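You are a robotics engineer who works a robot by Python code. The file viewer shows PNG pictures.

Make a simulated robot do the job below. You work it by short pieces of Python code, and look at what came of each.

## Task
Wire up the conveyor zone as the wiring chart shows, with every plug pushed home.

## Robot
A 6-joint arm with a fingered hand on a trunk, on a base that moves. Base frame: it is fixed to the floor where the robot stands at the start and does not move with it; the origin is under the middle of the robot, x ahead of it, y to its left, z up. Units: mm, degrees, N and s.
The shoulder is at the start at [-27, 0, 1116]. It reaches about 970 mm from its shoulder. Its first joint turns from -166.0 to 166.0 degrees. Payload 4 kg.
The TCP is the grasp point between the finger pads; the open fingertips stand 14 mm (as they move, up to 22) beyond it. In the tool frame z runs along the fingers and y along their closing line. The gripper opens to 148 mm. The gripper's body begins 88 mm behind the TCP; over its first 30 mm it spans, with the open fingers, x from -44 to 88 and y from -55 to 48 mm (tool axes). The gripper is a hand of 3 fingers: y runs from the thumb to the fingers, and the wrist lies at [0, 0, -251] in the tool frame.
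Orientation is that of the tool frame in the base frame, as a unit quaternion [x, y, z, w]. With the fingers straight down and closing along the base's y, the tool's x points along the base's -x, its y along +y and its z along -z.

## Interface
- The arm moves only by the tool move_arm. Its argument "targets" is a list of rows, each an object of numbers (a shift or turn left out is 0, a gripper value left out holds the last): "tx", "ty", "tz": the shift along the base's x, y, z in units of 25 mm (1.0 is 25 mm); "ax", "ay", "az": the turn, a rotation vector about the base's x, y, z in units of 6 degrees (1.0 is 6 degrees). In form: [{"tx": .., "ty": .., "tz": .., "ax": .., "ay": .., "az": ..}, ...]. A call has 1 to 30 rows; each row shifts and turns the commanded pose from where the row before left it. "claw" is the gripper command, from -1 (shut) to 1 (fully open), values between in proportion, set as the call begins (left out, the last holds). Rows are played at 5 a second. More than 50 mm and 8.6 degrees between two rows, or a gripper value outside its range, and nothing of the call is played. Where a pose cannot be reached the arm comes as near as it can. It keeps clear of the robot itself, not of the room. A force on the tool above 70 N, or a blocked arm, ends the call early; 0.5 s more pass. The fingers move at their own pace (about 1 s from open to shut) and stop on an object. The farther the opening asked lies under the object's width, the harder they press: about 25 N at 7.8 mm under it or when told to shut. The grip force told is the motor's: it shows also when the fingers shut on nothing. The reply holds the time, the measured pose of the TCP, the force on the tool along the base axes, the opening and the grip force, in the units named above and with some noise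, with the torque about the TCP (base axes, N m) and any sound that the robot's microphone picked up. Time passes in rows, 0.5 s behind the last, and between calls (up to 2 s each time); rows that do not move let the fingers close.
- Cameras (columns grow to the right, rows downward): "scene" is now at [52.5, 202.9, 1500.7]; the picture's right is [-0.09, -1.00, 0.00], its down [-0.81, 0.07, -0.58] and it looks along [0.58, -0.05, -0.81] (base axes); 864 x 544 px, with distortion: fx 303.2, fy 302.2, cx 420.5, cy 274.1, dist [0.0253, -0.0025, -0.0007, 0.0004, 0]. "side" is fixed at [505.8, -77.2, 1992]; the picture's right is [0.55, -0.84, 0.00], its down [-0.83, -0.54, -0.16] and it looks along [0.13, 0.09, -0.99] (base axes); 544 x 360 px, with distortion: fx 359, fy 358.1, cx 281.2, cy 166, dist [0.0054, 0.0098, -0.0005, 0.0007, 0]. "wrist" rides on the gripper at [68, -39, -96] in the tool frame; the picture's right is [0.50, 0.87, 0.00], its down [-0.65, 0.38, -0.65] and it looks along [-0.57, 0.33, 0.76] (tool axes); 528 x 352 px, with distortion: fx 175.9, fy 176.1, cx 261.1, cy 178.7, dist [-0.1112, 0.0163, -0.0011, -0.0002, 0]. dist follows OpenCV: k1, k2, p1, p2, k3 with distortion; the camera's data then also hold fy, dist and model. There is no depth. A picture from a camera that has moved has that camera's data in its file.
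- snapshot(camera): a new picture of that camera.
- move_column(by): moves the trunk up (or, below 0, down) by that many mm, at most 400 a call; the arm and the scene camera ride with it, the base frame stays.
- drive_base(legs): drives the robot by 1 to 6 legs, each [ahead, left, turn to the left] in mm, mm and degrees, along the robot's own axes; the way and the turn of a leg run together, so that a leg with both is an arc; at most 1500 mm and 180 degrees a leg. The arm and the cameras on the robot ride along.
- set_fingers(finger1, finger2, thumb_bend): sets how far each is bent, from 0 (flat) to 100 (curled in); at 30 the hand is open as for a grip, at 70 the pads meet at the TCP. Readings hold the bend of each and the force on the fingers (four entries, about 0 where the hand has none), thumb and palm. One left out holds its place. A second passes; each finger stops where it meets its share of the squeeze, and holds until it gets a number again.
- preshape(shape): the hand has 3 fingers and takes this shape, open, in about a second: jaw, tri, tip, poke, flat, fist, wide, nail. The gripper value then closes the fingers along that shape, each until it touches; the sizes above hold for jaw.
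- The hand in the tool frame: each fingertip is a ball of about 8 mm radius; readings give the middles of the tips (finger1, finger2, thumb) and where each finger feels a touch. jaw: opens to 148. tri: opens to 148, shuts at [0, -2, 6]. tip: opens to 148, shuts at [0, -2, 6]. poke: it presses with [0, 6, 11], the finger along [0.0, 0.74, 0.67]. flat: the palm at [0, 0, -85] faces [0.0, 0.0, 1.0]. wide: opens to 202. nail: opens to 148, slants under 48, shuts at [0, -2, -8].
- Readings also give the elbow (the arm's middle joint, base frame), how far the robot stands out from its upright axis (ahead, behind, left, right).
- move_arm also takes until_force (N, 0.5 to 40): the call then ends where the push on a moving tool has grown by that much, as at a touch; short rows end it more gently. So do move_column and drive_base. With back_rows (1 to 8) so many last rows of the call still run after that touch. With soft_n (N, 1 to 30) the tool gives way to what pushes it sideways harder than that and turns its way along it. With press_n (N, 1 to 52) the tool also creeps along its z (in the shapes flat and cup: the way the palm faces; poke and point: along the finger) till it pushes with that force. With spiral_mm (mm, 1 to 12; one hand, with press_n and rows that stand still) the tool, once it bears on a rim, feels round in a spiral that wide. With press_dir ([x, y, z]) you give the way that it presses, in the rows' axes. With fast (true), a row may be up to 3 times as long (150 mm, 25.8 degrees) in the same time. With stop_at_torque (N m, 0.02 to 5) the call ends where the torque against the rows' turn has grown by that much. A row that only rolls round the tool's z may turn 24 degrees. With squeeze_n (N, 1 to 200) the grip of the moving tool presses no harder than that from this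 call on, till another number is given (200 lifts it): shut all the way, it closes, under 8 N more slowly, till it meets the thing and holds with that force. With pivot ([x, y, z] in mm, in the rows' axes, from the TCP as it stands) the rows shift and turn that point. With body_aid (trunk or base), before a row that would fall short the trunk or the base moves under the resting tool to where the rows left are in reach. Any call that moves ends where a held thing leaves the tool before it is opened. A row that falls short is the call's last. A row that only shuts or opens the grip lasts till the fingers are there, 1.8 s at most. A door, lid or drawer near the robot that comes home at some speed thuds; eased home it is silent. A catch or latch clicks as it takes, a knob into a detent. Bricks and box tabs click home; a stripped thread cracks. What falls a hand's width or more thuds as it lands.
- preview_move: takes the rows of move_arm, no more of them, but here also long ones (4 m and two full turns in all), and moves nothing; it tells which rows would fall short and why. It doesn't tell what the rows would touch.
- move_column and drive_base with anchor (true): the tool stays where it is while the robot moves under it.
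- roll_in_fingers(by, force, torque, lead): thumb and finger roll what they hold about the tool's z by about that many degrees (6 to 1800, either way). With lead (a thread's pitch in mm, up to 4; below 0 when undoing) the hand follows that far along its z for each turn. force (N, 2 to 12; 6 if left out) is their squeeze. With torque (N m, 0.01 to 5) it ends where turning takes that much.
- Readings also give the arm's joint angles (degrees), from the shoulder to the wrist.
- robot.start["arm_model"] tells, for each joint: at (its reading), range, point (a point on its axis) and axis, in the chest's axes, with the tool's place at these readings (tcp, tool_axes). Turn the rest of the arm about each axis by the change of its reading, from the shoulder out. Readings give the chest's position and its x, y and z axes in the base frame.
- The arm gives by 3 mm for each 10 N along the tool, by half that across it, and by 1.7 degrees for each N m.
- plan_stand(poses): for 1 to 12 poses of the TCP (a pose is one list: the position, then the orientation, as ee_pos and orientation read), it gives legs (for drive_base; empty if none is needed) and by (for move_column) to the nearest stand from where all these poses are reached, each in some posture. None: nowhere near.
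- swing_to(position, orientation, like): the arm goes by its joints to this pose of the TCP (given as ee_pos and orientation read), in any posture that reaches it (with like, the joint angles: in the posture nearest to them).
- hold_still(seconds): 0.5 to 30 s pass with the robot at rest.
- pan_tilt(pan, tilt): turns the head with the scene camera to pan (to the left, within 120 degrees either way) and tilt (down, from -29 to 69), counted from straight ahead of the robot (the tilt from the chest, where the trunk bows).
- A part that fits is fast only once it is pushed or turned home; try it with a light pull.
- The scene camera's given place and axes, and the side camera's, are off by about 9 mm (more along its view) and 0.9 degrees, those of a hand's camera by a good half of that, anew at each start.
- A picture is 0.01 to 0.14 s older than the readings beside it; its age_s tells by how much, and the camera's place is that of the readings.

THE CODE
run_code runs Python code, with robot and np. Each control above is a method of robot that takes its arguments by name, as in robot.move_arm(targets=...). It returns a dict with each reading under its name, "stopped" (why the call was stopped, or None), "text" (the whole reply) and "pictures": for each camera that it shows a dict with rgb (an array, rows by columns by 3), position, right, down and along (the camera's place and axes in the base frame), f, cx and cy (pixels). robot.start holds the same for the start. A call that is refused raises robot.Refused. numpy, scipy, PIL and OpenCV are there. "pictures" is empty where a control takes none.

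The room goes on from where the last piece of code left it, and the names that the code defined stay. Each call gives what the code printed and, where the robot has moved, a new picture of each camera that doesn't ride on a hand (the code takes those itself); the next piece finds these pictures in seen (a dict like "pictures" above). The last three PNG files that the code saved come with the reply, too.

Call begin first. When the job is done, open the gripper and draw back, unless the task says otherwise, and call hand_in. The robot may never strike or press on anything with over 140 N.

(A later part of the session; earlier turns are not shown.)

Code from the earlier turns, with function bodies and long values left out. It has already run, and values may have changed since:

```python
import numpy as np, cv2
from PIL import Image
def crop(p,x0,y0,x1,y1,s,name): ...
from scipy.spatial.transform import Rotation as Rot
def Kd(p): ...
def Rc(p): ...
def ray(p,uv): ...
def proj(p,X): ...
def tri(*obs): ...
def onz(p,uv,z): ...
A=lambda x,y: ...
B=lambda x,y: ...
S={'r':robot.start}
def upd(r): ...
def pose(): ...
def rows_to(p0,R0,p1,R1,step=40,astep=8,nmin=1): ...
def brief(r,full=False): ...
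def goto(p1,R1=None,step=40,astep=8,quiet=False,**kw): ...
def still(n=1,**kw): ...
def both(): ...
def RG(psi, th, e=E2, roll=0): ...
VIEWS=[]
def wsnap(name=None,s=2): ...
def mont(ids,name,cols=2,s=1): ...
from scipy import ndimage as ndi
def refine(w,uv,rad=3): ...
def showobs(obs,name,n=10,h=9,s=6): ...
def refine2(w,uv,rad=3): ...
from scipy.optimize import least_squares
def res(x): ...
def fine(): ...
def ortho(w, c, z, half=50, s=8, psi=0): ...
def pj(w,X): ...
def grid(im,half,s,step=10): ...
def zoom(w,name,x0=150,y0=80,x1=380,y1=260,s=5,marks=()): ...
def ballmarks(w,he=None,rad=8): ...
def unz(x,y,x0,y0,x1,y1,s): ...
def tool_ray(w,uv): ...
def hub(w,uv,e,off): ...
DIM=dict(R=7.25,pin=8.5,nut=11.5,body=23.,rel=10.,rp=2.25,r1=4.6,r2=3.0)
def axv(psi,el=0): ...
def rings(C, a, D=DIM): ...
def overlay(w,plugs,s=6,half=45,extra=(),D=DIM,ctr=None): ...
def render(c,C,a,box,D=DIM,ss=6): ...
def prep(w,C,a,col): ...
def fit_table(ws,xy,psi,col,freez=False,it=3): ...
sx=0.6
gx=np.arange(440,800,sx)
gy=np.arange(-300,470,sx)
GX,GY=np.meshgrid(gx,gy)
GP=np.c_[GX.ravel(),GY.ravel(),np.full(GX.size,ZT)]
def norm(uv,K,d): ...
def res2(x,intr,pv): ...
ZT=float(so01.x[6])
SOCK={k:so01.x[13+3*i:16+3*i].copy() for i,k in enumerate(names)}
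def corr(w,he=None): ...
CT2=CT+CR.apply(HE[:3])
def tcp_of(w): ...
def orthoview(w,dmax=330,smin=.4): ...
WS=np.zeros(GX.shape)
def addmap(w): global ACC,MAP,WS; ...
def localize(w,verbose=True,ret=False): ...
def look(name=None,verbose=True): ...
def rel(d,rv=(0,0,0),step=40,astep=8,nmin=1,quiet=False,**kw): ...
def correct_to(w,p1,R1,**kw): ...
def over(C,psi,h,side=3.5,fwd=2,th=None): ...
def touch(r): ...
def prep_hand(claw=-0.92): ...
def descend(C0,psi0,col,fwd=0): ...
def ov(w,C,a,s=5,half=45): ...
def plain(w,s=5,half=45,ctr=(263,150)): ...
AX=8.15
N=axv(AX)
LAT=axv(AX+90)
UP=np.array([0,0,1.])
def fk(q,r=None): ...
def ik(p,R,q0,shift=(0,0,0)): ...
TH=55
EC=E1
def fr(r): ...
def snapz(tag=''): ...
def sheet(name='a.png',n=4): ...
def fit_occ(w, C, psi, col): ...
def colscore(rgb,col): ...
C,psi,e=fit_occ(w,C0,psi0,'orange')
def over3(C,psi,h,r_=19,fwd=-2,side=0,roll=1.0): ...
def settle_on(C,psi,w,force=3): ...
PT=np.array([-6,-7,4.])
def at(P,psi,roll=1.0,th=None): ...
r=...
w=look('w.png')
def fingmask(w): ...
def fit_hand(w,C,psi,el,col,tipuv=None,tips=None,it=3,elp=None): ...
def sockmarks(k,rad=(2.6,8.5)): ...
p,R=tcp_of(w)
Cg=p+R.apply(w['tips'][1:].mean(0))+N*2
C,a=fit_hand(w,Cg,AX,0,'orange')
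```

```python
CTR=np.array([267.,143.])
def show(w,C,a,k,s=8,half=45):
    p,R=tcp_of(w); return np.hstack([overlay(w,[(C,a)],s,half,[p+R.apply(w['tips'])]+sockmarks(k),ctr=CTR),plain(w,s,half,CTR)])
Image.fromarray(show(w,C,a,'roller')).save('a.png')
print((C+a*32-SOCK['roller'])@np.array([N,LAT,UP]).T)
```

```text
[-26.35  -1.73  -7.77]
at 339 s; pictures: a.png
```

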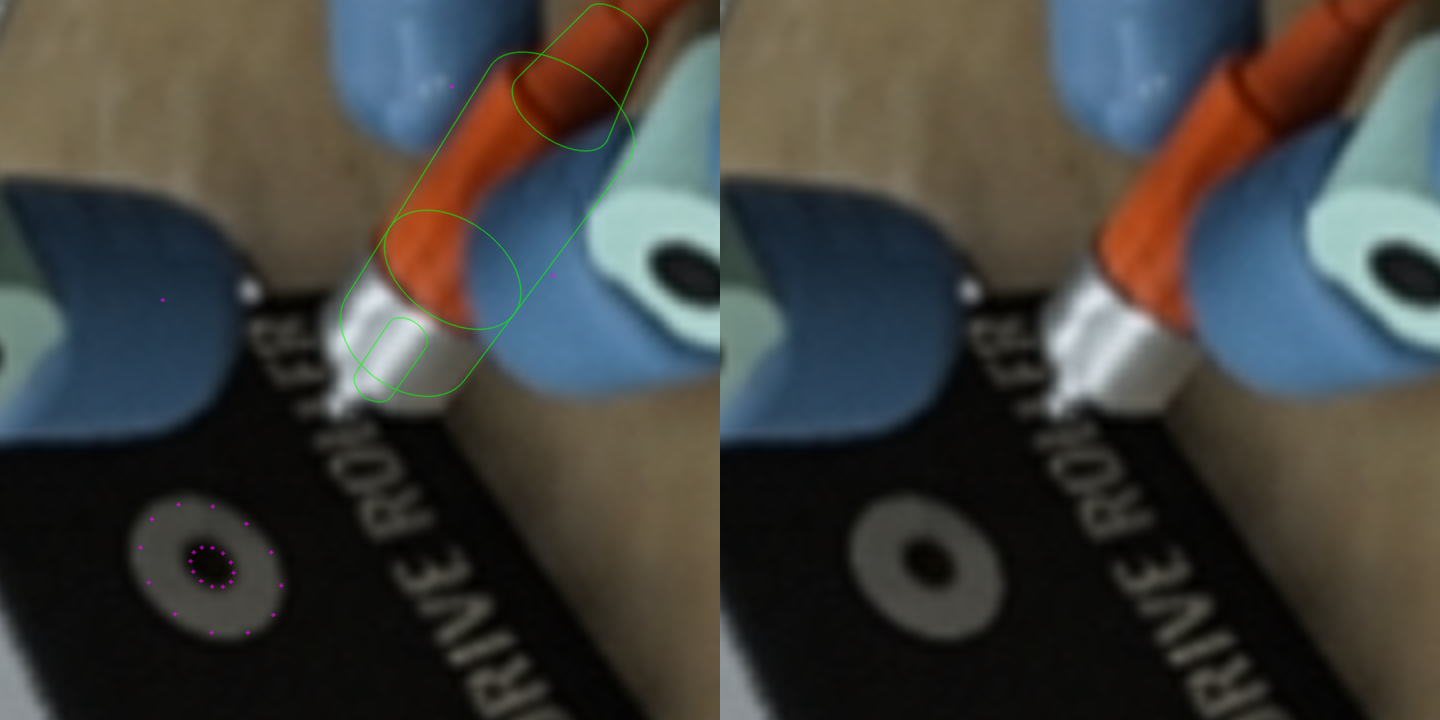

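```python
def prof(s):
    D=DIM;h=D['body']/2;e=h+D['nut'];t=e+D['pin']
    r=np.where((s>=-h)&(s<=e),D['R'],0.)
    r=np.where((s<-h)&(s>=-h-D['rel']),D['r1']+(D['r2']-D['r1'])*(-h-s)/D['rel'],r)
    r=np.where((s>e)&(s<=t),np.where(s<t-D['rp'],D['rp'],np.sqrt(np.clip(D['rp']**2-(s-t+D['rp'])**2,0,9))),r)
    return np.where(s<-h-D['rel'],2.2,r)
def edgepts(o,C,a):
    # rows: s, r, phi, and a neighbour along the edge; phi counted from the camera-facing side
    D=DIM;h=D['body']/2;e=h+D['nut'];t=e+D['pin']; d=np.linalg.norm(np.cross(o-C,a)); E=[]
    for s,r,n in [(e,D['R'],20),(h,D['R'],20),(-h,D['R'],20),(-h-D['rel'],D['r2'],8)]:
        for ph in np.linspace(-np.pi,np.pi,n*2,endpoint=False): E.append((s,r,ph,s,r,ph+.01))
    for s in list(np.arange(-h-D['rel']+1,-h-1,1.2))+list(np.arange(-h+1,e-.5,1.2))+list(np.arange(e+1,t-D['rp']+.1,.7)):
        r=float(prof(np.array(s)));r2=float(prof(np.array(s+.05)))
        for sg in(1,-1): ph=sg*np.arccos(r/d);E.append((s,r,ph,s+.05,r2,ph))
    for an in np.linspace(-1.2,1.2,9):
        f=lambda an:(t-D['rp']+D['rp']*np.cos(an),D['rp']*np.sin(an),np.pi/2); E.append(f(an)+f(an+.01))
    return np.array(E)
def e3d(o,C,a,E):
    u=(o-C)-a*((o-C)@a);u/=np.linalg.norm(u);v=np.cross(a,u)
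    return C+E[:,:1]*a+E[:,1:2]*(np.cos(E[:,2:3])*u+np.sin(E[:,2:3])*v)
def visible(o,C,a,X):
    v=o-X;v/=np.linalg.norm(v,axis=1)[:,None];Y=X[:,None]+v[:,None]*np.arange(.6,30,.5)[None,:,None]-C
    s=Y@a;r=np.linalg.norm(Y-s[...,None]*a,axis=2); return ~(r<prof(s)-.25).any(1)
def fingmask(w):
    f=w['rgb'].astype(float); r,g,b=f[...,0],f[...,1],f[...,2]
    fing=((b>r*1.25+3)&(g>0.58*b)&(g>r+3))|((g>r*1.1+3)&(g>b))
    return cv2.dilate(cv2.morphologyEx(fing.astype(np.uint8),cv2.MORPH_OPEN,np.ones((2,2))),np.ones((3,3)))>0
def fit_edge(w,C,psi,el,mode='hand',elp=None,els=8,tips=None,rng=(3,2.5,2,1.5,1.2,1.2),extra=None,verbose=True,smax=99):
    c=corr(w);o=c['position'];p,R=tcp_of(w); T=p+R.apply(w['tips'] if tips is None else tips); A_,B_=T[1],T[2]; fing=fingmask(w)
    img=np.sqrt(w['rgb'].astype(np.float32)+2); x=np.array([*C,psi,el],float); el0=el if elp is None else elp
    for rg in rng:
        a=axv(x[3],x[4]);E=edgepts(o,x[:3],a);X=e3d(o,x[:3],a,E[:,:3]);U=pj(c,X);t=pj(c,e3d(o,x[:3],a,E[:,3:]))-U;t/=np.linalg.norm(t,axis=1)[:,None]+1e-12;n=np.c_[-t[:,1],t[:,0]]
        k=visible(o,x[:3],a,X)&(ndi.map_coordinates(fing.astype(float),U.T[::-1],order=1)<.1)&(E[:,0]<smax);E,U,n=E[k],U[k],n[k]
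        ds=np.arange(-rg,rg+.01,.1);Q=U[:,None]+ds[None,:,None]*n[:,None]
        smp=lambda Q:np.stack([ndi.map_coordinates(img[...,ch],Q.reshape(-1,2).T[::-1],order=3,mode='nearest').reshape(Q.shape[:2]) for ch in range(3)],-1)
        g=smp(Q+.6*n[:,None])-smp(Q-.6*n[:,None]); gm=g.mean(-1,keepdims=True); G=np.sqrt((gm[...,0])**2+2*((g-gm)**2).sum(-1))
        j=(G*np.exp(-.5*(ds/(rg*1.2))**2)).argmax(1);ok=(j>0)&(j<len(ds)-1);wt=np.clip(G[np.arange(len(j)),j]/1.5,0,1)*ok;M=U+ds[j][:,None]*n
        def f(y):
            a=axv(y[3],y[4]);r_=((pj(c,e3d(o,y[:3],a,E[:,:3]))-M)*n).sum(1)*wt/.8; dist=lambda X:np.linalg.norm(np.cross(X-y[:3],a)); u=(A_-B_)/np.linalg.norm(A_-B_)
            if mode=='hand': ex=[(dist(A_)-dist(B_))/1.2,((dist(A_)+dist(B_))/2-12.6)/.8,np.degrees(a@u)/8,(y[4]-el0)/els]
            elif mode=='table': ex=[(y[2]-ZT-7.25)/.1,y[4]/.2]
            else: ex=[(y[4]-el0)/els]
            if extra is not None: ex=list(ex)+list(extra(y[:3],a))
            return np.r_[np.sign(r_)*np.sqrt(2*np.log1p(r_**2))*.7,ex]
        so=least_squares(f,x);x=so.x
    a=axv(x[3],x[4]); sd=np.sqrt(np.diag(np.linalg.inv(so.jac.T@so.jac)))
    if verbose: print('C',x[:3],'psi %.1f el %.1f'%(x[3],x[4]),'tips axial',((T[1:]-x[:3])@a).round(1),'dist',[round(float(np.linalg.norm(np.cross(t-x[:3],a))),1) for t in T[1:]],'up',(T[1:,2]-x[2]).round(1),'n',len(E),'rms %.2f'%np.sqrt(np.mean(so.fun**2)),'sd',sd.round(1))
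    return x[:3],a
def ang(a): return np.degrees(np.arctan2(a[1],a[0])),np.degrees(np.arcsin(a[2]))
wt_=[v for v in VIEWS if abs(v['tips'][0][0]-18)<1.5 and 'e' in v and abs(v['ee'][2]-885.9)<1.5][-1]
Ct,at_=fit_edge(wt_,[665.58,394.56,868.28],93,0,'table'); Cf,af=fit_edge(wt_,Ct,ang(at_)[0],0,'free',els=30)
C,a=fit_edge(w,[683,411,910],6,-2,'hand',elp=0)
Image.fromarray(np.vstack([show(w,C,a,'roller',7),show(wt_,Ct,at_,'roller',7)])).save('a.png')
print((C+a*32-SOCK['roller'])@np.array([N,LAT,UP]).T)
```

```text
C [665.44 394.76 868.29] psi 92.4 el 0.1 tips axial [-7.9 -5.5] dist [13.5, 24.8] up [4.6 6.6] n 151 rms 0.37 sd [0.1 0.1 0.1 0.4 0.2]
C [665.71 395.14 867.83] psi 93.7 el 2.8 tips axial [-8.3 -5. ] dist [13.4, 25.4] up [5.1 7.1] n 154 rms 0.32 sd [0.5 0.6 0.8 0.7 1. ]
C [681.2  410.99 908.95] psi 9.3 el 2.1 tips axial [-2.7 -1.4] dist [12.4, 12.6] up [-1.  5.] n 120 rms 0.37 sd [0.4 0.3 0.5 0.6 0.8]
[-26.05   1.63  -1.01]
at 339 s; pictures: a.png
```

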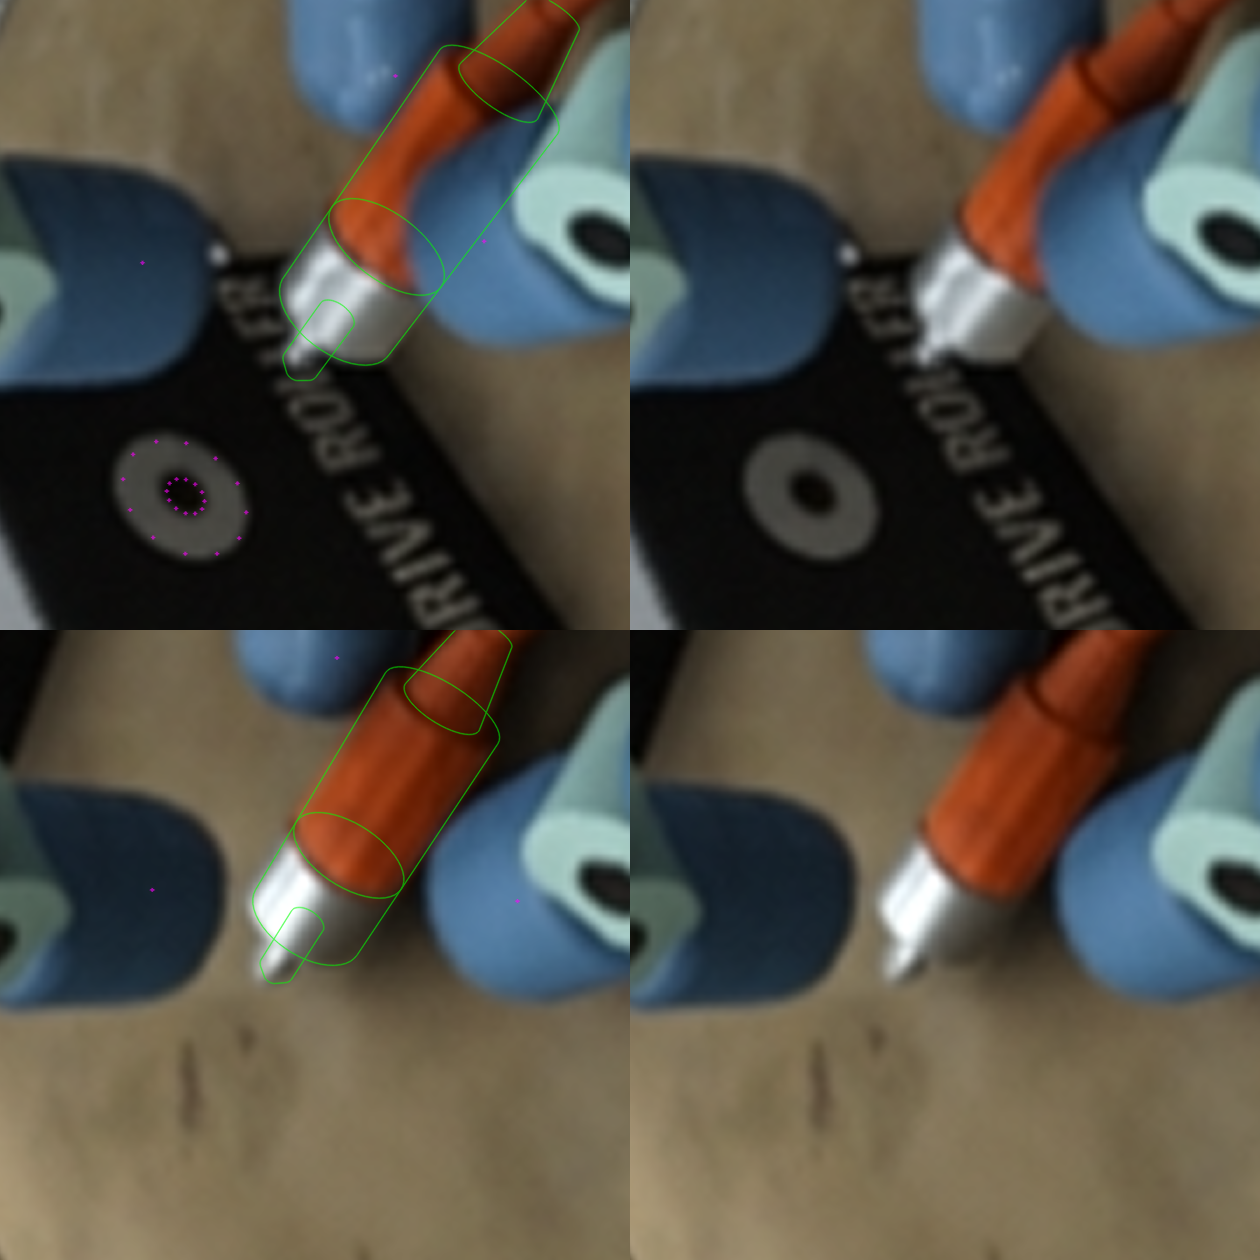

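```python
FR=np.array([N,LAT,UP])
def localize(w,verbose=True,socks=()):
    w.pop('e',None); im,m,wt=orthoview2(w); m=(cv2.erode(m.astype(np.uint8),np.ones((41,41)))>0)&(cv2.erode((WS>.003).astype(np.uint8),np.ones((37,37)))>0)
    m[:30]=0;m[-30:]=0;m[:,:30]=0;m[:,-30:]=0; c=corr(w); X=[];U=[];W=[];h=18;sr=6
    ys,xs=np.nonzero(m[::15,::15])
    for y,x in zip(ys*15,xs*15):
        cc=cv2.matchTemplate(im[y-h-sr:y+h+sr+1,x-h-sr:x+h+sr+1],MAP[y-h:y+h+1,x-h:x+h+1],cv2.TM_CCOEFF_NORMED)
        b,a=np.unravel_index(cc.argmax(),cc.shape)
        if cc[b,a]<.8 or min(a,b)==0 or max(a,b)==2*sr: continue
        da=.5*(cc[b,a-1]-cc[b,a+1])/(cc[b,a-1]-2*cc[b,a]+cc[b,a+1]); db=.5*(cc[b-1,a]-cc[b+1,a])/(cc[b-1,a]-2*cc[b,a]+cc[b+1,a])
        X1=np.array([gx[x],gy[y],ZT]); X.append(X1);U.append(pj(c,X1+[(a+da-sr)*sx,(b+db-sr)*sx,0])[0]);W.append(.5)
    ns=[]
    for k in socks:
        u0=pj(c,SOCK[k])[0]; u=refine2(w,u0,2)
        if u is not None and np.linalg.norm(u-u0)<3: X.append(SOCK[k]);U.append(u);W.append(.15);ns.append(k)
    X=np.array(X).reshape(-1,3);U=np.array(U).reshape(-1,2);W=np.array(W).reshape(-1,1)
    c0=corr(w);R0=Rot.from_quat(w['q']);dp=w['ee']+R0.apply(CT2)-c0['position']
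    def f(e):
        q=dict(w);q['e']=e; return np.concatenate([((pj(corr(q),X)-U)/W).ravel(),e/[.6,.6,.6,.1,.1,.1],(e[:3]-dp)/.7])
    so=least_squares(f,np.zeros(6),loss='soft_l1'); w['e']=so.x; w['n']=len(X)
    if verbose: print('loc n',len(X),ns,'e',so.x.round(2),'sock res',(so.fun[2*(len(X)-len(ns)):2*len(X)]*.15).round(2))
    return w
def orthoview2(w,dmax=260,smin=.3):
    c=corr(w); Xc=(GP-c['position'])@Rc(c); d=np.linalg.norm(Xc,axis=1); sel=(Xc[:,2]>0.42*d)&(d<dmax); uv=np.full((len(GP),2),-5.); uv[sel]=pj(c,GP[sel]); sn=(c['position'][2]-ZT)/d
    ok=sel&(uv[:,0]>4)&(uv[:,0]<523)&(uv[:,1]>3)&(uv[:,1]<348)&(sn>smin)
    f=w['rgb'].astype(float); r_,g_,b_=f[...,0]+1,f[...,1]+1,f[...,2]+1
    tab=((r_/g_>1.03)&(r_/g_<1.33)&(g_/b_>1.08)&(g_/b_<1.6)).astype(np.uint8); tab=cv2.erode(cv2.morphologyEx(tab,cv2.MORPH_CLOSE,np.ones((3,3))),np.ones((5,5)))
    u=uv[:,0].reshape(GX.shape).astype(np.float32);v=uv[:,1].reshape(GX.shape).astype(np.float32)
    im=np.log(cv2.remap(f.mean(2).astype(np.float32),u,v,cv2.INTER_CUBIC).clip(5,300)); m=ok.reshape(GX.shape)&(cv2.remap(tab,u,v,cv2.INTER_NEAREST)>0)
    return cv2.GaussianBlur(im,(0,0),1.5)-cv2.GaussianBlur(im,(0,0),6),m,None
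H={}
def keep(w,C,a):
    p,R=tcp_of(w); H['C']=R.inv().apply(C-p);H['a']=R.inv().apply(a)
def measure(k,socks=None,smax=99,**kw):
    w=localize(wsnap(),True,(k,) if socks is None else socks); p,R=tcp_of(w); C=p+R.apply(H['C']);ps,el=ang(R.apply(H['a']))
    C,a=fit_edge(w,C,ps,el,'hand',smax=smax,**kw); keep(w,C,a); e=FR@(C+a*32-SOCK[k]); print('   pin tip (in,left,up)',e.round(1)); return w,C,a,e
def align(w,C,a,k,d,off=(0,0),rot=True,elb=1.5,**kw):
    p,R=tcp_of(w); want=axv(AX,elb); ax_=np.cross(a,want); dR=Rot.from_rotvec(ax_ if rot else ax_*0)
    tip=C+a*32; p1=SOCK[k]-N*d+LAT*off[0]+UP*off[1]+dR.apply(p-tip)
    return rel(p1-p,np.degrees(dR.as_rotvec()),quiet=True,**kw)
keep(w,C,a); r=align(w,C,a,'roller',12,step=4); fr(r)
w,C,a,e=measure('roller'); i1=show(w,C,a,'roller',7)
r=align(w,C,a,'roller',4,step=3,until_force=2); fr(r)
w,C,a,e=measure('roller'); Image.fromarray(np.vstack([i1,show(w,C,a,'roller',7)])).save('a.png')
```

```text
339.9 F [0.4, -0.1, -0.4] ff [0.0, 5.3, 5.0] [[17.5, 11.1, 6.4], [-15.4, 0.6, 5.7], [0.8, -17.8, 2.8]] None
loc n 4 ['roller'] e [ 0.39  0.3  -1.05  0.06 -0.06  0.04] sock res [0. 0.]
C [694.71 412.54 910.79] psi 8.3 el 3.3 tips axial [-2.4 -1.1] dist [12.4, 12.6] up [-1.1  5. ] n 119 rms 0.40 sd [0.4 0.3 0.5 0.7 0.9]
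   pin tip (in,left,up) [-12.5   0.7   1.5]
341.4 F [-0.1, -0.7, -0.8] ff [0.0, 5.3, 5.0] [[17.5, 11.1, 6.4], [-15.4, 0.6, 5.7], [0.8, -17.8, 2.8]] None
loc n 11 ['roller'] e [-0.01  0.32 -0.59 -0.02 -0.1  -0.03] sock res [-0.04  0.01]
C [703.21 413.6  909.71] psi 9.0 el 2.0 tips axial [-2.9 -1.1] dist [12.2, 12.9] up [-0.7  5.4] n 117 rms 0.39 sd [0.4 0.3 0.5 0.7 1. ]
   pin tip (in,left,up) [-3.9  0.9 -0.3]
at 342 s; pictures: scene, side, a.png
```

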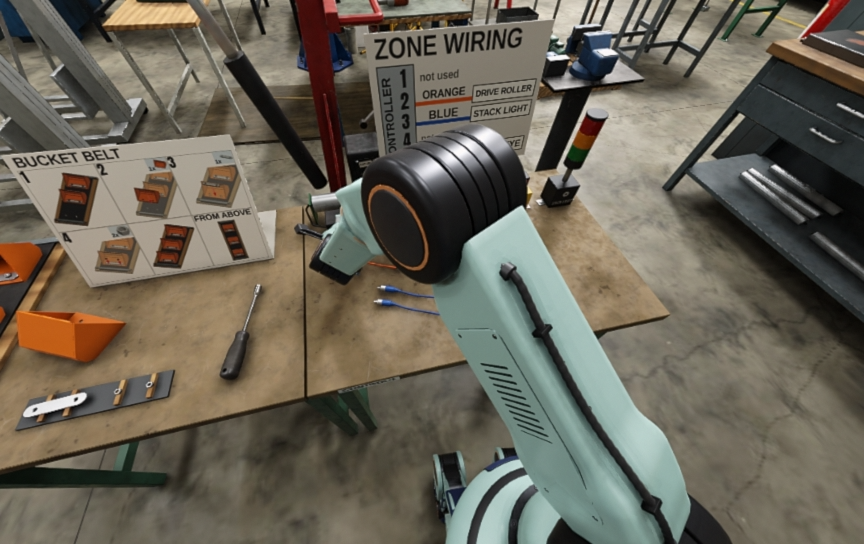

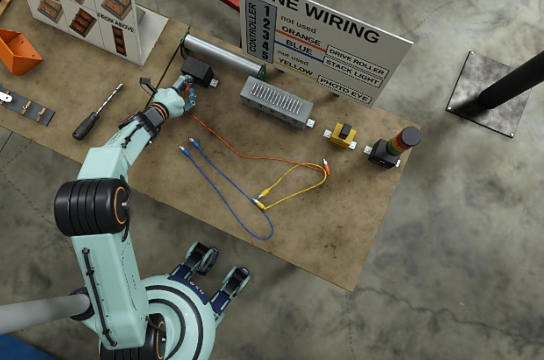

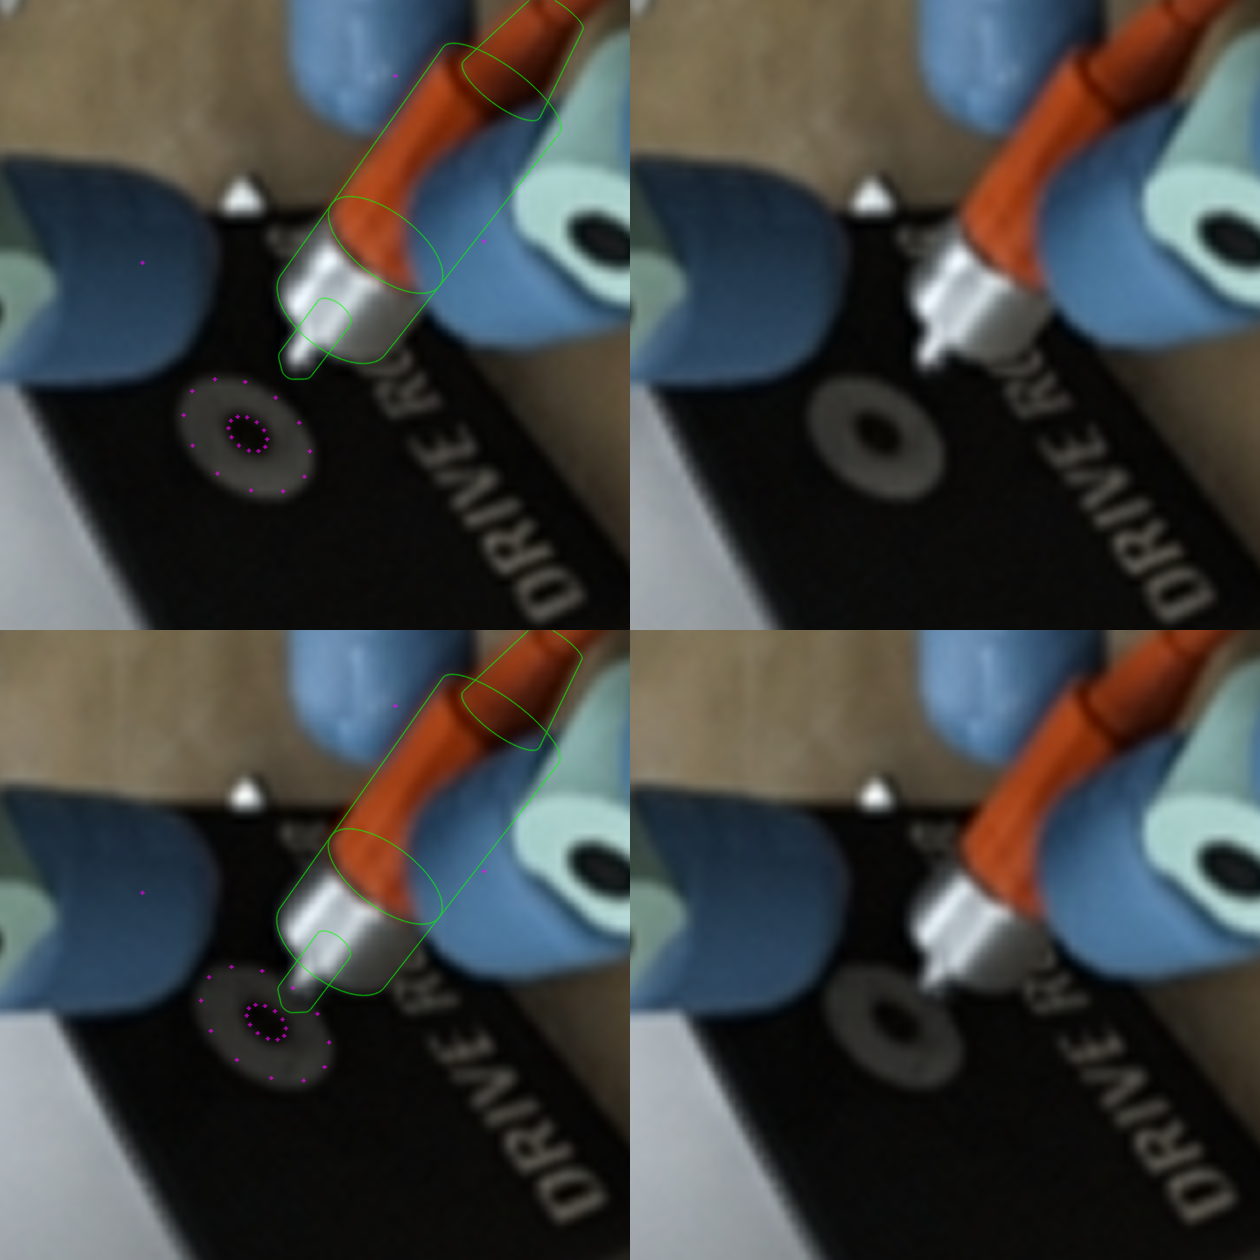

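```python
r=rel(-LAT*0.8+UP*0.3+N*1,quiet=True)
r=rel(N*9,step=1,until_force=2.5); fr(r); print(r['text'].split('\n')[0:1])
w,C,a,e=measure('roller',socks=(),smax=22); Image.fromarray(show(w,C,a,'roller',8)).save('a.png'); fr(S['r'])
```

```text
t 344.0 pos [707.4, 408.5, 924.0] q [0.852, 0.279, 0.436, 0.081] F [-0.9, 0.0, 0.1] T [-0.02, 0.02, 0.01] w 19.4 gf 5.9 stop stopped in row 5: the force on the tool changed by as much as was asked; the commanded pose now lies on the row's line, as far along as the tool got
344.0 F [-0.9, 0.0, 0.1] ff [0.1, 5.6, 5.3] [[17.5, 11.1, 6.4], [-15.4, 0.6, 5.7], [0.8, -17.8, 2.8]] stopped in row 5: the force on the tool changed by as much as was asked; the commanded pose now lies on the row's line, as far along as the tool got
['time_s: 344.0']
loc n 10 [] e [ 0.34  0.09 -0.67  0.06 -0.16 -0.09] sock res []
C [707.16 413.53 910.27] psi 10.4 el 5.2 tips axial [-3.  -0.3] dist [12.3, 12.7] up [-0.7  5.3] n 82 rms 0.32 sd [0.4 0.3 0.5 1.  1.5]
   pin tip (in,left,up) [-0.1  1.   2. ]
344.5 F [-0.9, -0.1, -0.3] ff [0.0, 5.8, 5.4] [[17.5, 11.1, 6.4], [-15.4, 0.6, 5.7], [0.8, -17.8, 2.8]] None
at 345 s; pictures: scene, side, a.png
```

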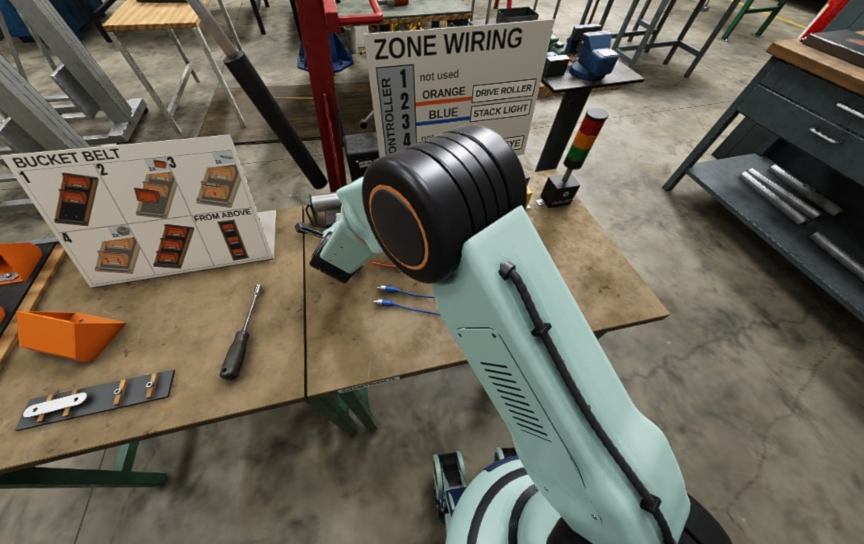

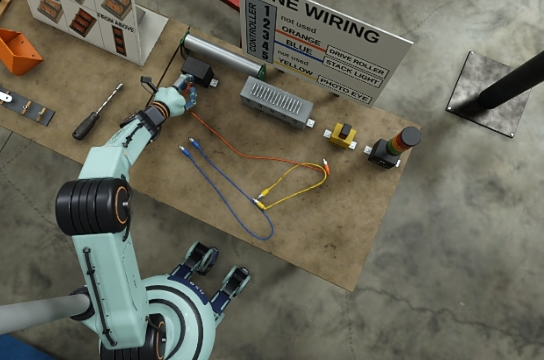

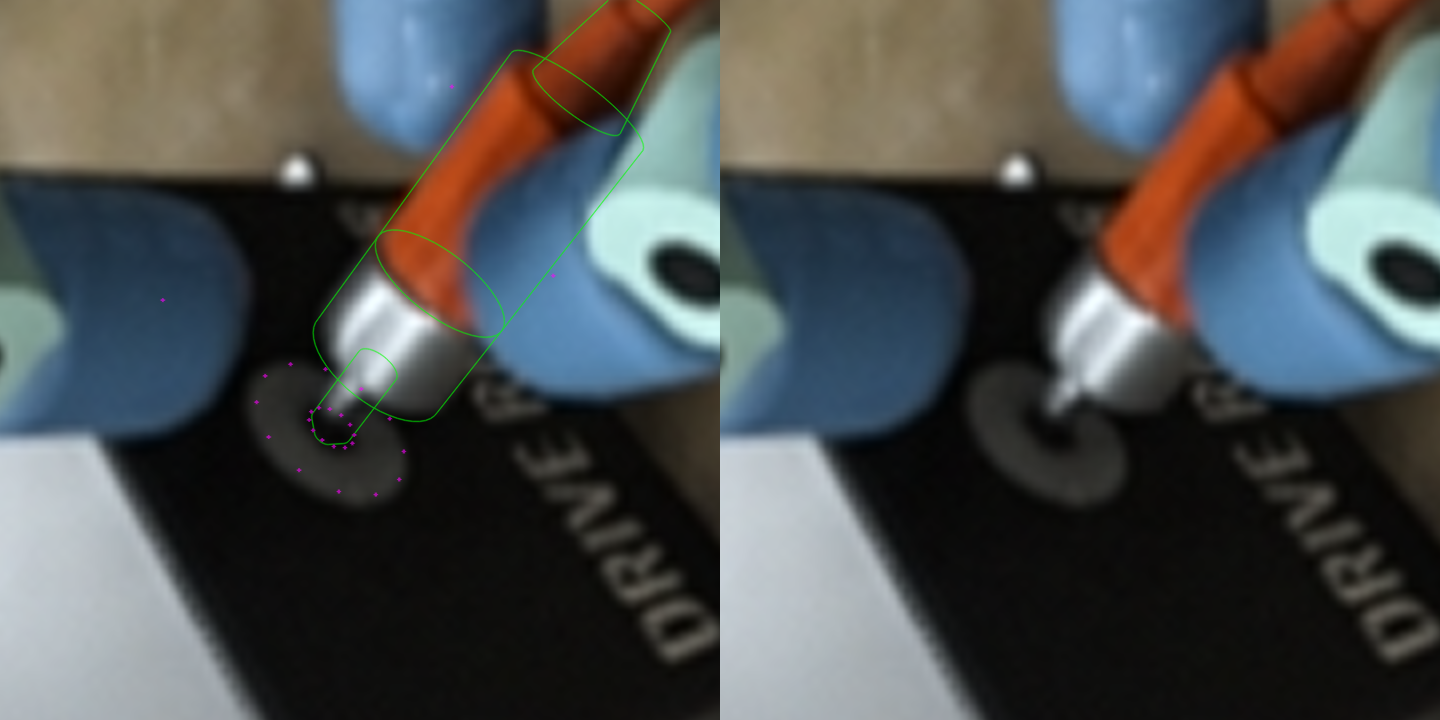

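```python
def force(t=0.6):
    r=upd(robot.hold_still(seconds=t)); return FR@np.array(r['mean force'])
ims=[]
for i in range(4):
    r=rel(N*1,quiet=True); F=force(); w=snapz(str(i)); print(i,'F',F.round(1),'pos',(FR@(tcp_of(w)[0]-SOCK['roller'])).round(1),S['r']['finger forces'],S['r']['fingertips'][1:], [l for l in r['text'].split('\n') if 'sound' in l.lower()])
    if F[0]<-4: break
sheet()
```

```text
0 F [-1.8  0.3  0.1] pos [-31.1  -5.2  13.4] [0.0, 5.7, 0.0, 0.0, 5.6, 0.0] [[-15.4, 0.6, 5.7], [0.8, -17.8, 2.8]] []
1 F [-3.5  0.6  0.5] pos [-30.3  -6.4  14. ] [0.0, 5.9, 0.0, 0.1, 5.7, 0.1] [[-15.2, -0.2, 5.2], [0.8, -17.8, 2.8]] []
2 F [-4.4  0.2  0.4] pos [-30.6  -4.7  12.8] [0.1, 5.8, 0.1, 0.0, 5.9, 0.0] [[-16.4, 0.2, 5.4], [0.8, -17.8, 2.8]] []
at 349 s; pictures: scene, side, a.png
```

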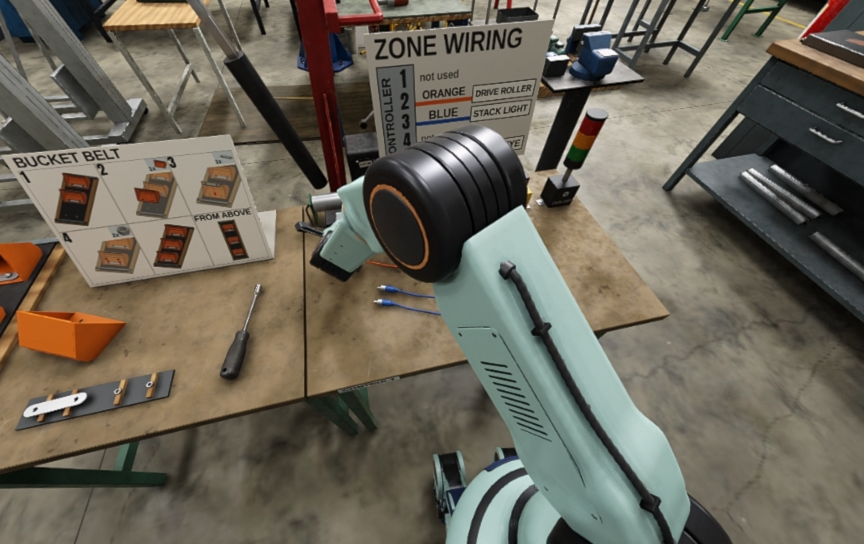

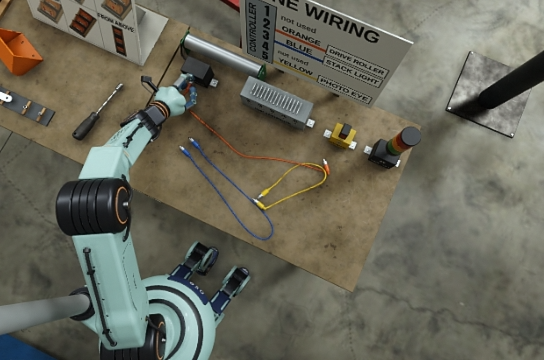

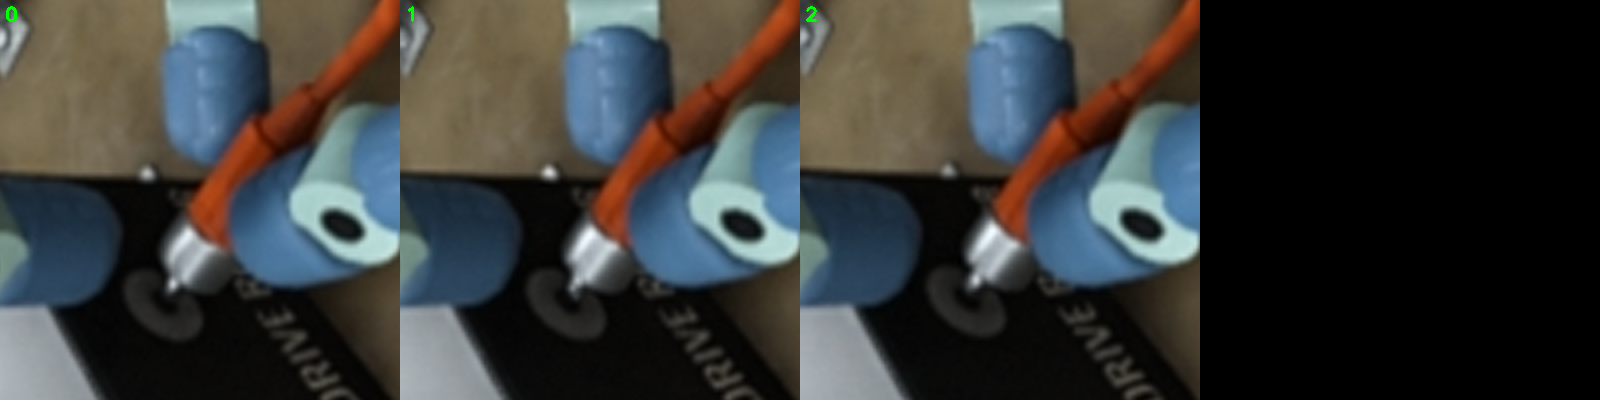

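```python
OFF=np.array([3.5,0,0.])  # commanded place in (in,left,up), 0 = first touch
def mv(t,step=2,**kw):
    global OFF
    d=np.array(t,float)-OFF; r=rel(d@FR,step=step,quiet=True,**kw); OFF=np.array(t,float); return r
mv([-3,0,0]); F0=force(1); print('free',F0.round(1))
w,C,a,e=measure('roller'); Image.fromarray(show(w,C,a,'roller',8)).save('b.png')
ims=[]
def peck(l,u,d=1.8):
    mv([-2.5,l,u]); mv([d,l,u],step=1.5); F=force(1); snapz(f'{l},{u}'); print((l,u),'F',F.round(1)); 
    return F
for l,u in [(0,0),(-.9,-1.3),(.9,1.3),(1.3,-.9),(-1.3,.9)]:
    F=peck(l,u)
    if F[0]>-.5: break
    mv([-2.5,l,u])
sheet()
```

```text
free [-0.   0.1  0. ]
loc n 14 ['roller'] e [ 0.18  1.37 -0.89 -0.01 -0.09 -0.06] sock res [-0.04  0.02]
C [703.1  413.01 910.62] psi 6.8 el -1.0 tips axial [-1.7 -0.3] dist [11.9, 11.7] up [-1.7  4.9] n 110 rms 0.36 sd [0.4 0.3 0.6 0.6 0.9]
   pin tip (in,left,up) [-4.1 -0.9 -1.1]
(0, 0) F [-1.4 -0.3  0. ]
(-0.9, -1.3) F [-1.6  0.   0. ]
(0.9, 1.3) F [-0.4  0.3 -0.2]
at 363 s; pictures: scene, side, b.png, a.png
```

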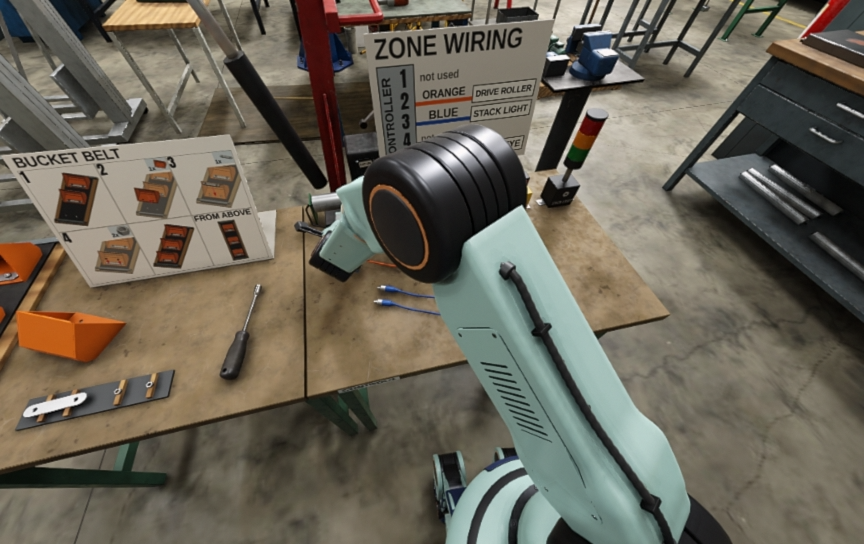

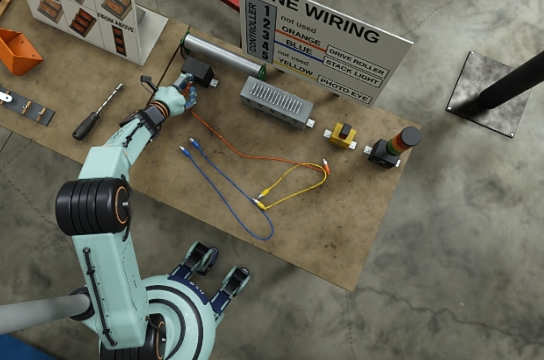

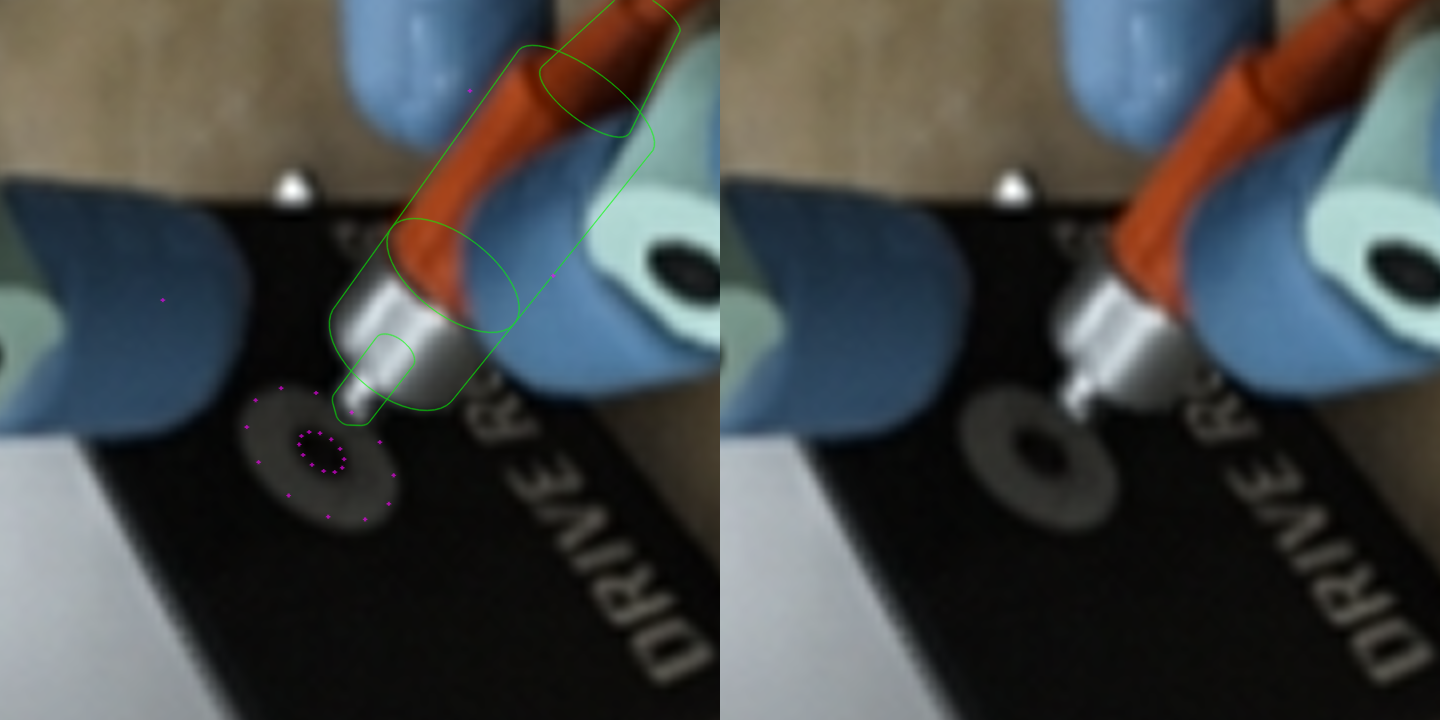

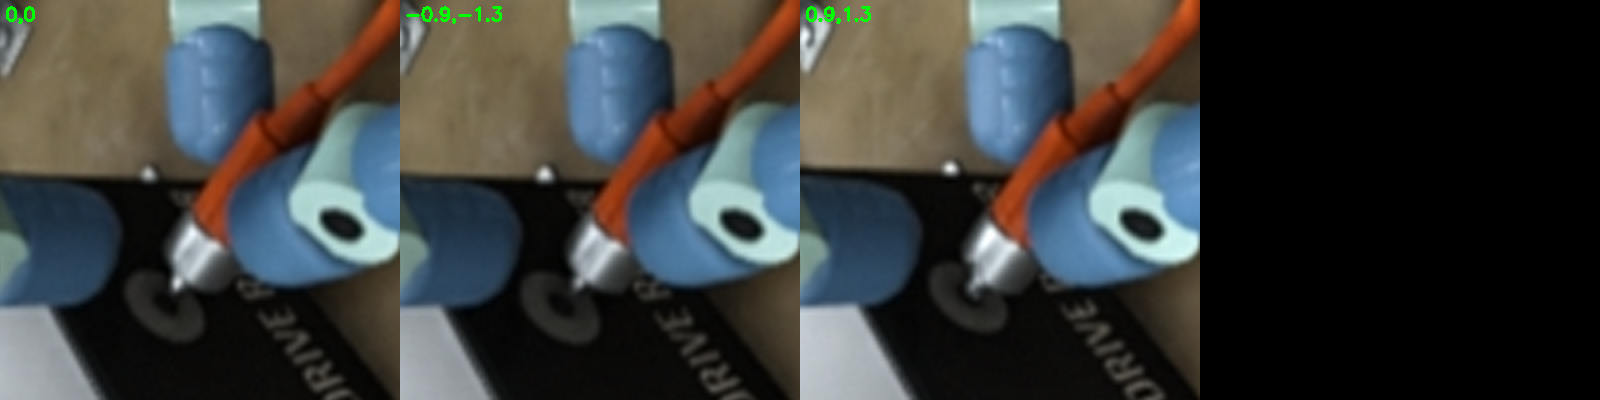

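```python
ims=[]
def snd(r): return [l for l in r['text'].split('\n') if any(s in l.lower() for s in('sound','click','heard','mic'))]
for i in range(8):
    r=mv(OFF+[1,0,0]); F=force(); w=snapz(str(OFF[0])); print(OFF,'F',F.round(1),S['r']['finger forces'],S['r']['fingertips'][1:],snd(r))
    if F[0]<-3.5: break
sheet()
```

```text
[2.8 0.9 1.3] F [-2.4  0.1  0. ] [0.1, 5.4, 0.1, 0.0, 5.6, 0.0] [[-15.5, -1.3, 5.3], [0.8, -17.8, 2.8]] []
[3.8 0.9 1.3] F [-2.7  0.4  0. ] [0.0, 5.6, 0.1, 0.0, 5.7, 0.1] [[-15.5, -1.3, 5.3], [0.8, -17.8, 2.8]] []
[4.8 0.9 1.3] F [-3.7  0.3  0.4] [0.1, 5.6, 0.1, 0.1, 5.7, 0.0] [[-15.7, -0.2, 5.5], [0.8, -17.8, 2.8]] []
at 367 s; pictures: scene, side, a.png
```

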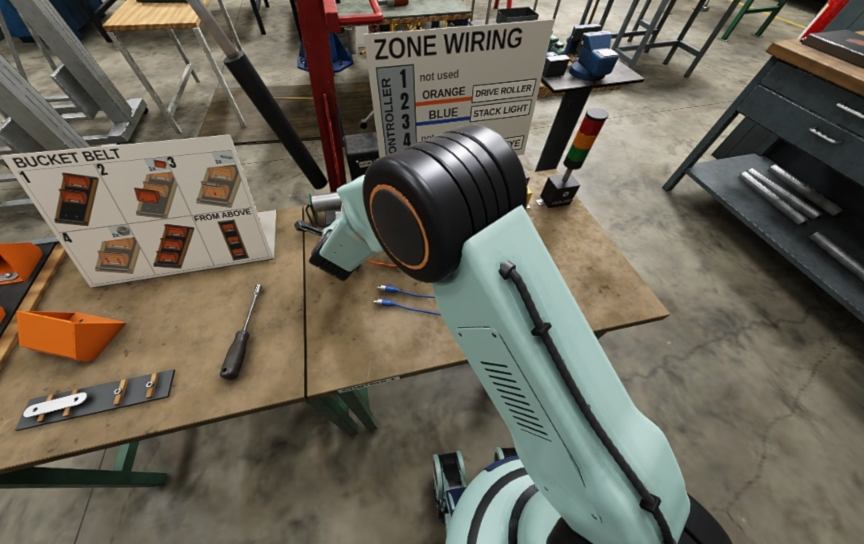

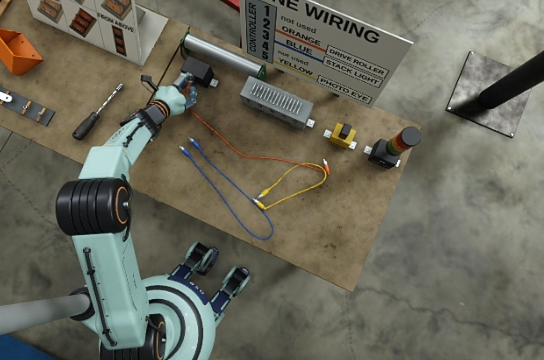

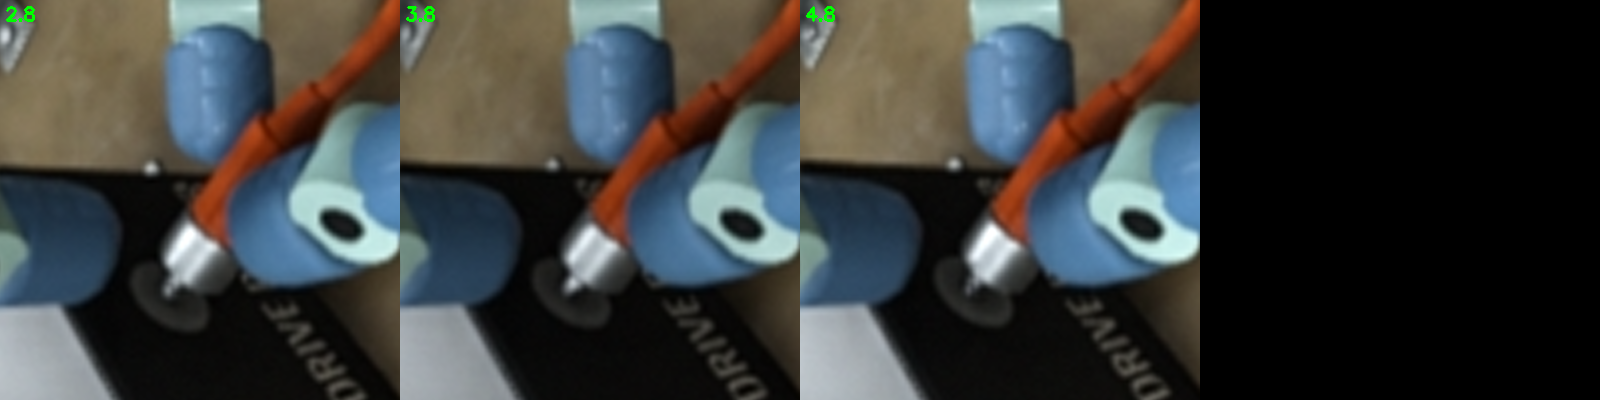

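```python
w,C,a,e=measure('roller',socks=(),smax=22); i1=show(w,C,a,'roller',8,35)
for i in range(2):
    r=mv(OFF+[1,0,0]); F=force(); print(OFF,'F',F.round(1),S['r']['finger forces'],S['r']['fingertips'][1:],snd(r))
w,C,a,e=measure('roller',socks=(),smax=22); Image.fromarray(np.vstack([i1,show(w,C,a,'roller',8,35)])).save('a.png')
```

```text
loc n 9 [] e [-0.31  0.46  0.78  0.02 -0.06 -0.03] sock res []
C [708.83 414.81 912.23] psi 8.1 el 1.4 tips axial [-1.4  0.5] dist [12.5, 12.1] up [-1.1  5.4] n 75 rms 0.32 sd [0.4 0.3 0.6 1.  1.4]
   pin tip (in,left,up) [1.9 0.8 1.9]
[5.8 0.9 1.3] F [-4.6  0.   0. ] [0.0, 5.8, 0.0, 0.0, 5.9, 0.1] [[-15.7, -0.2, 5.5], [0.8, -17.8, 2.8]] []
[6.8 0.9 1.3] F [-5.1  0.5  0.4] [0.0, 5.7, 0.0, 0.0, 5.8, 0.0] [[-15.7, -0.2, 5.5], [0.8, -17.8, 2.8]] []
loc n 10 [] e [ 0.29  0.33  0.39 -0.   -0.19 -0.06] sock res []
C [709.19 415.08 911.71] psi 10.4 el 6.3 tips axial [-1.7  1.6] dist [12.4, 12.3] up [-0.5  5.9] n 73 rms 0.37 sd [0.4 0.3 0.5 1.1 1.7]
   pin tip (in,left,up) [2.  2.3 4.1]
at 370 s; pictures: scene, side, a.png
```

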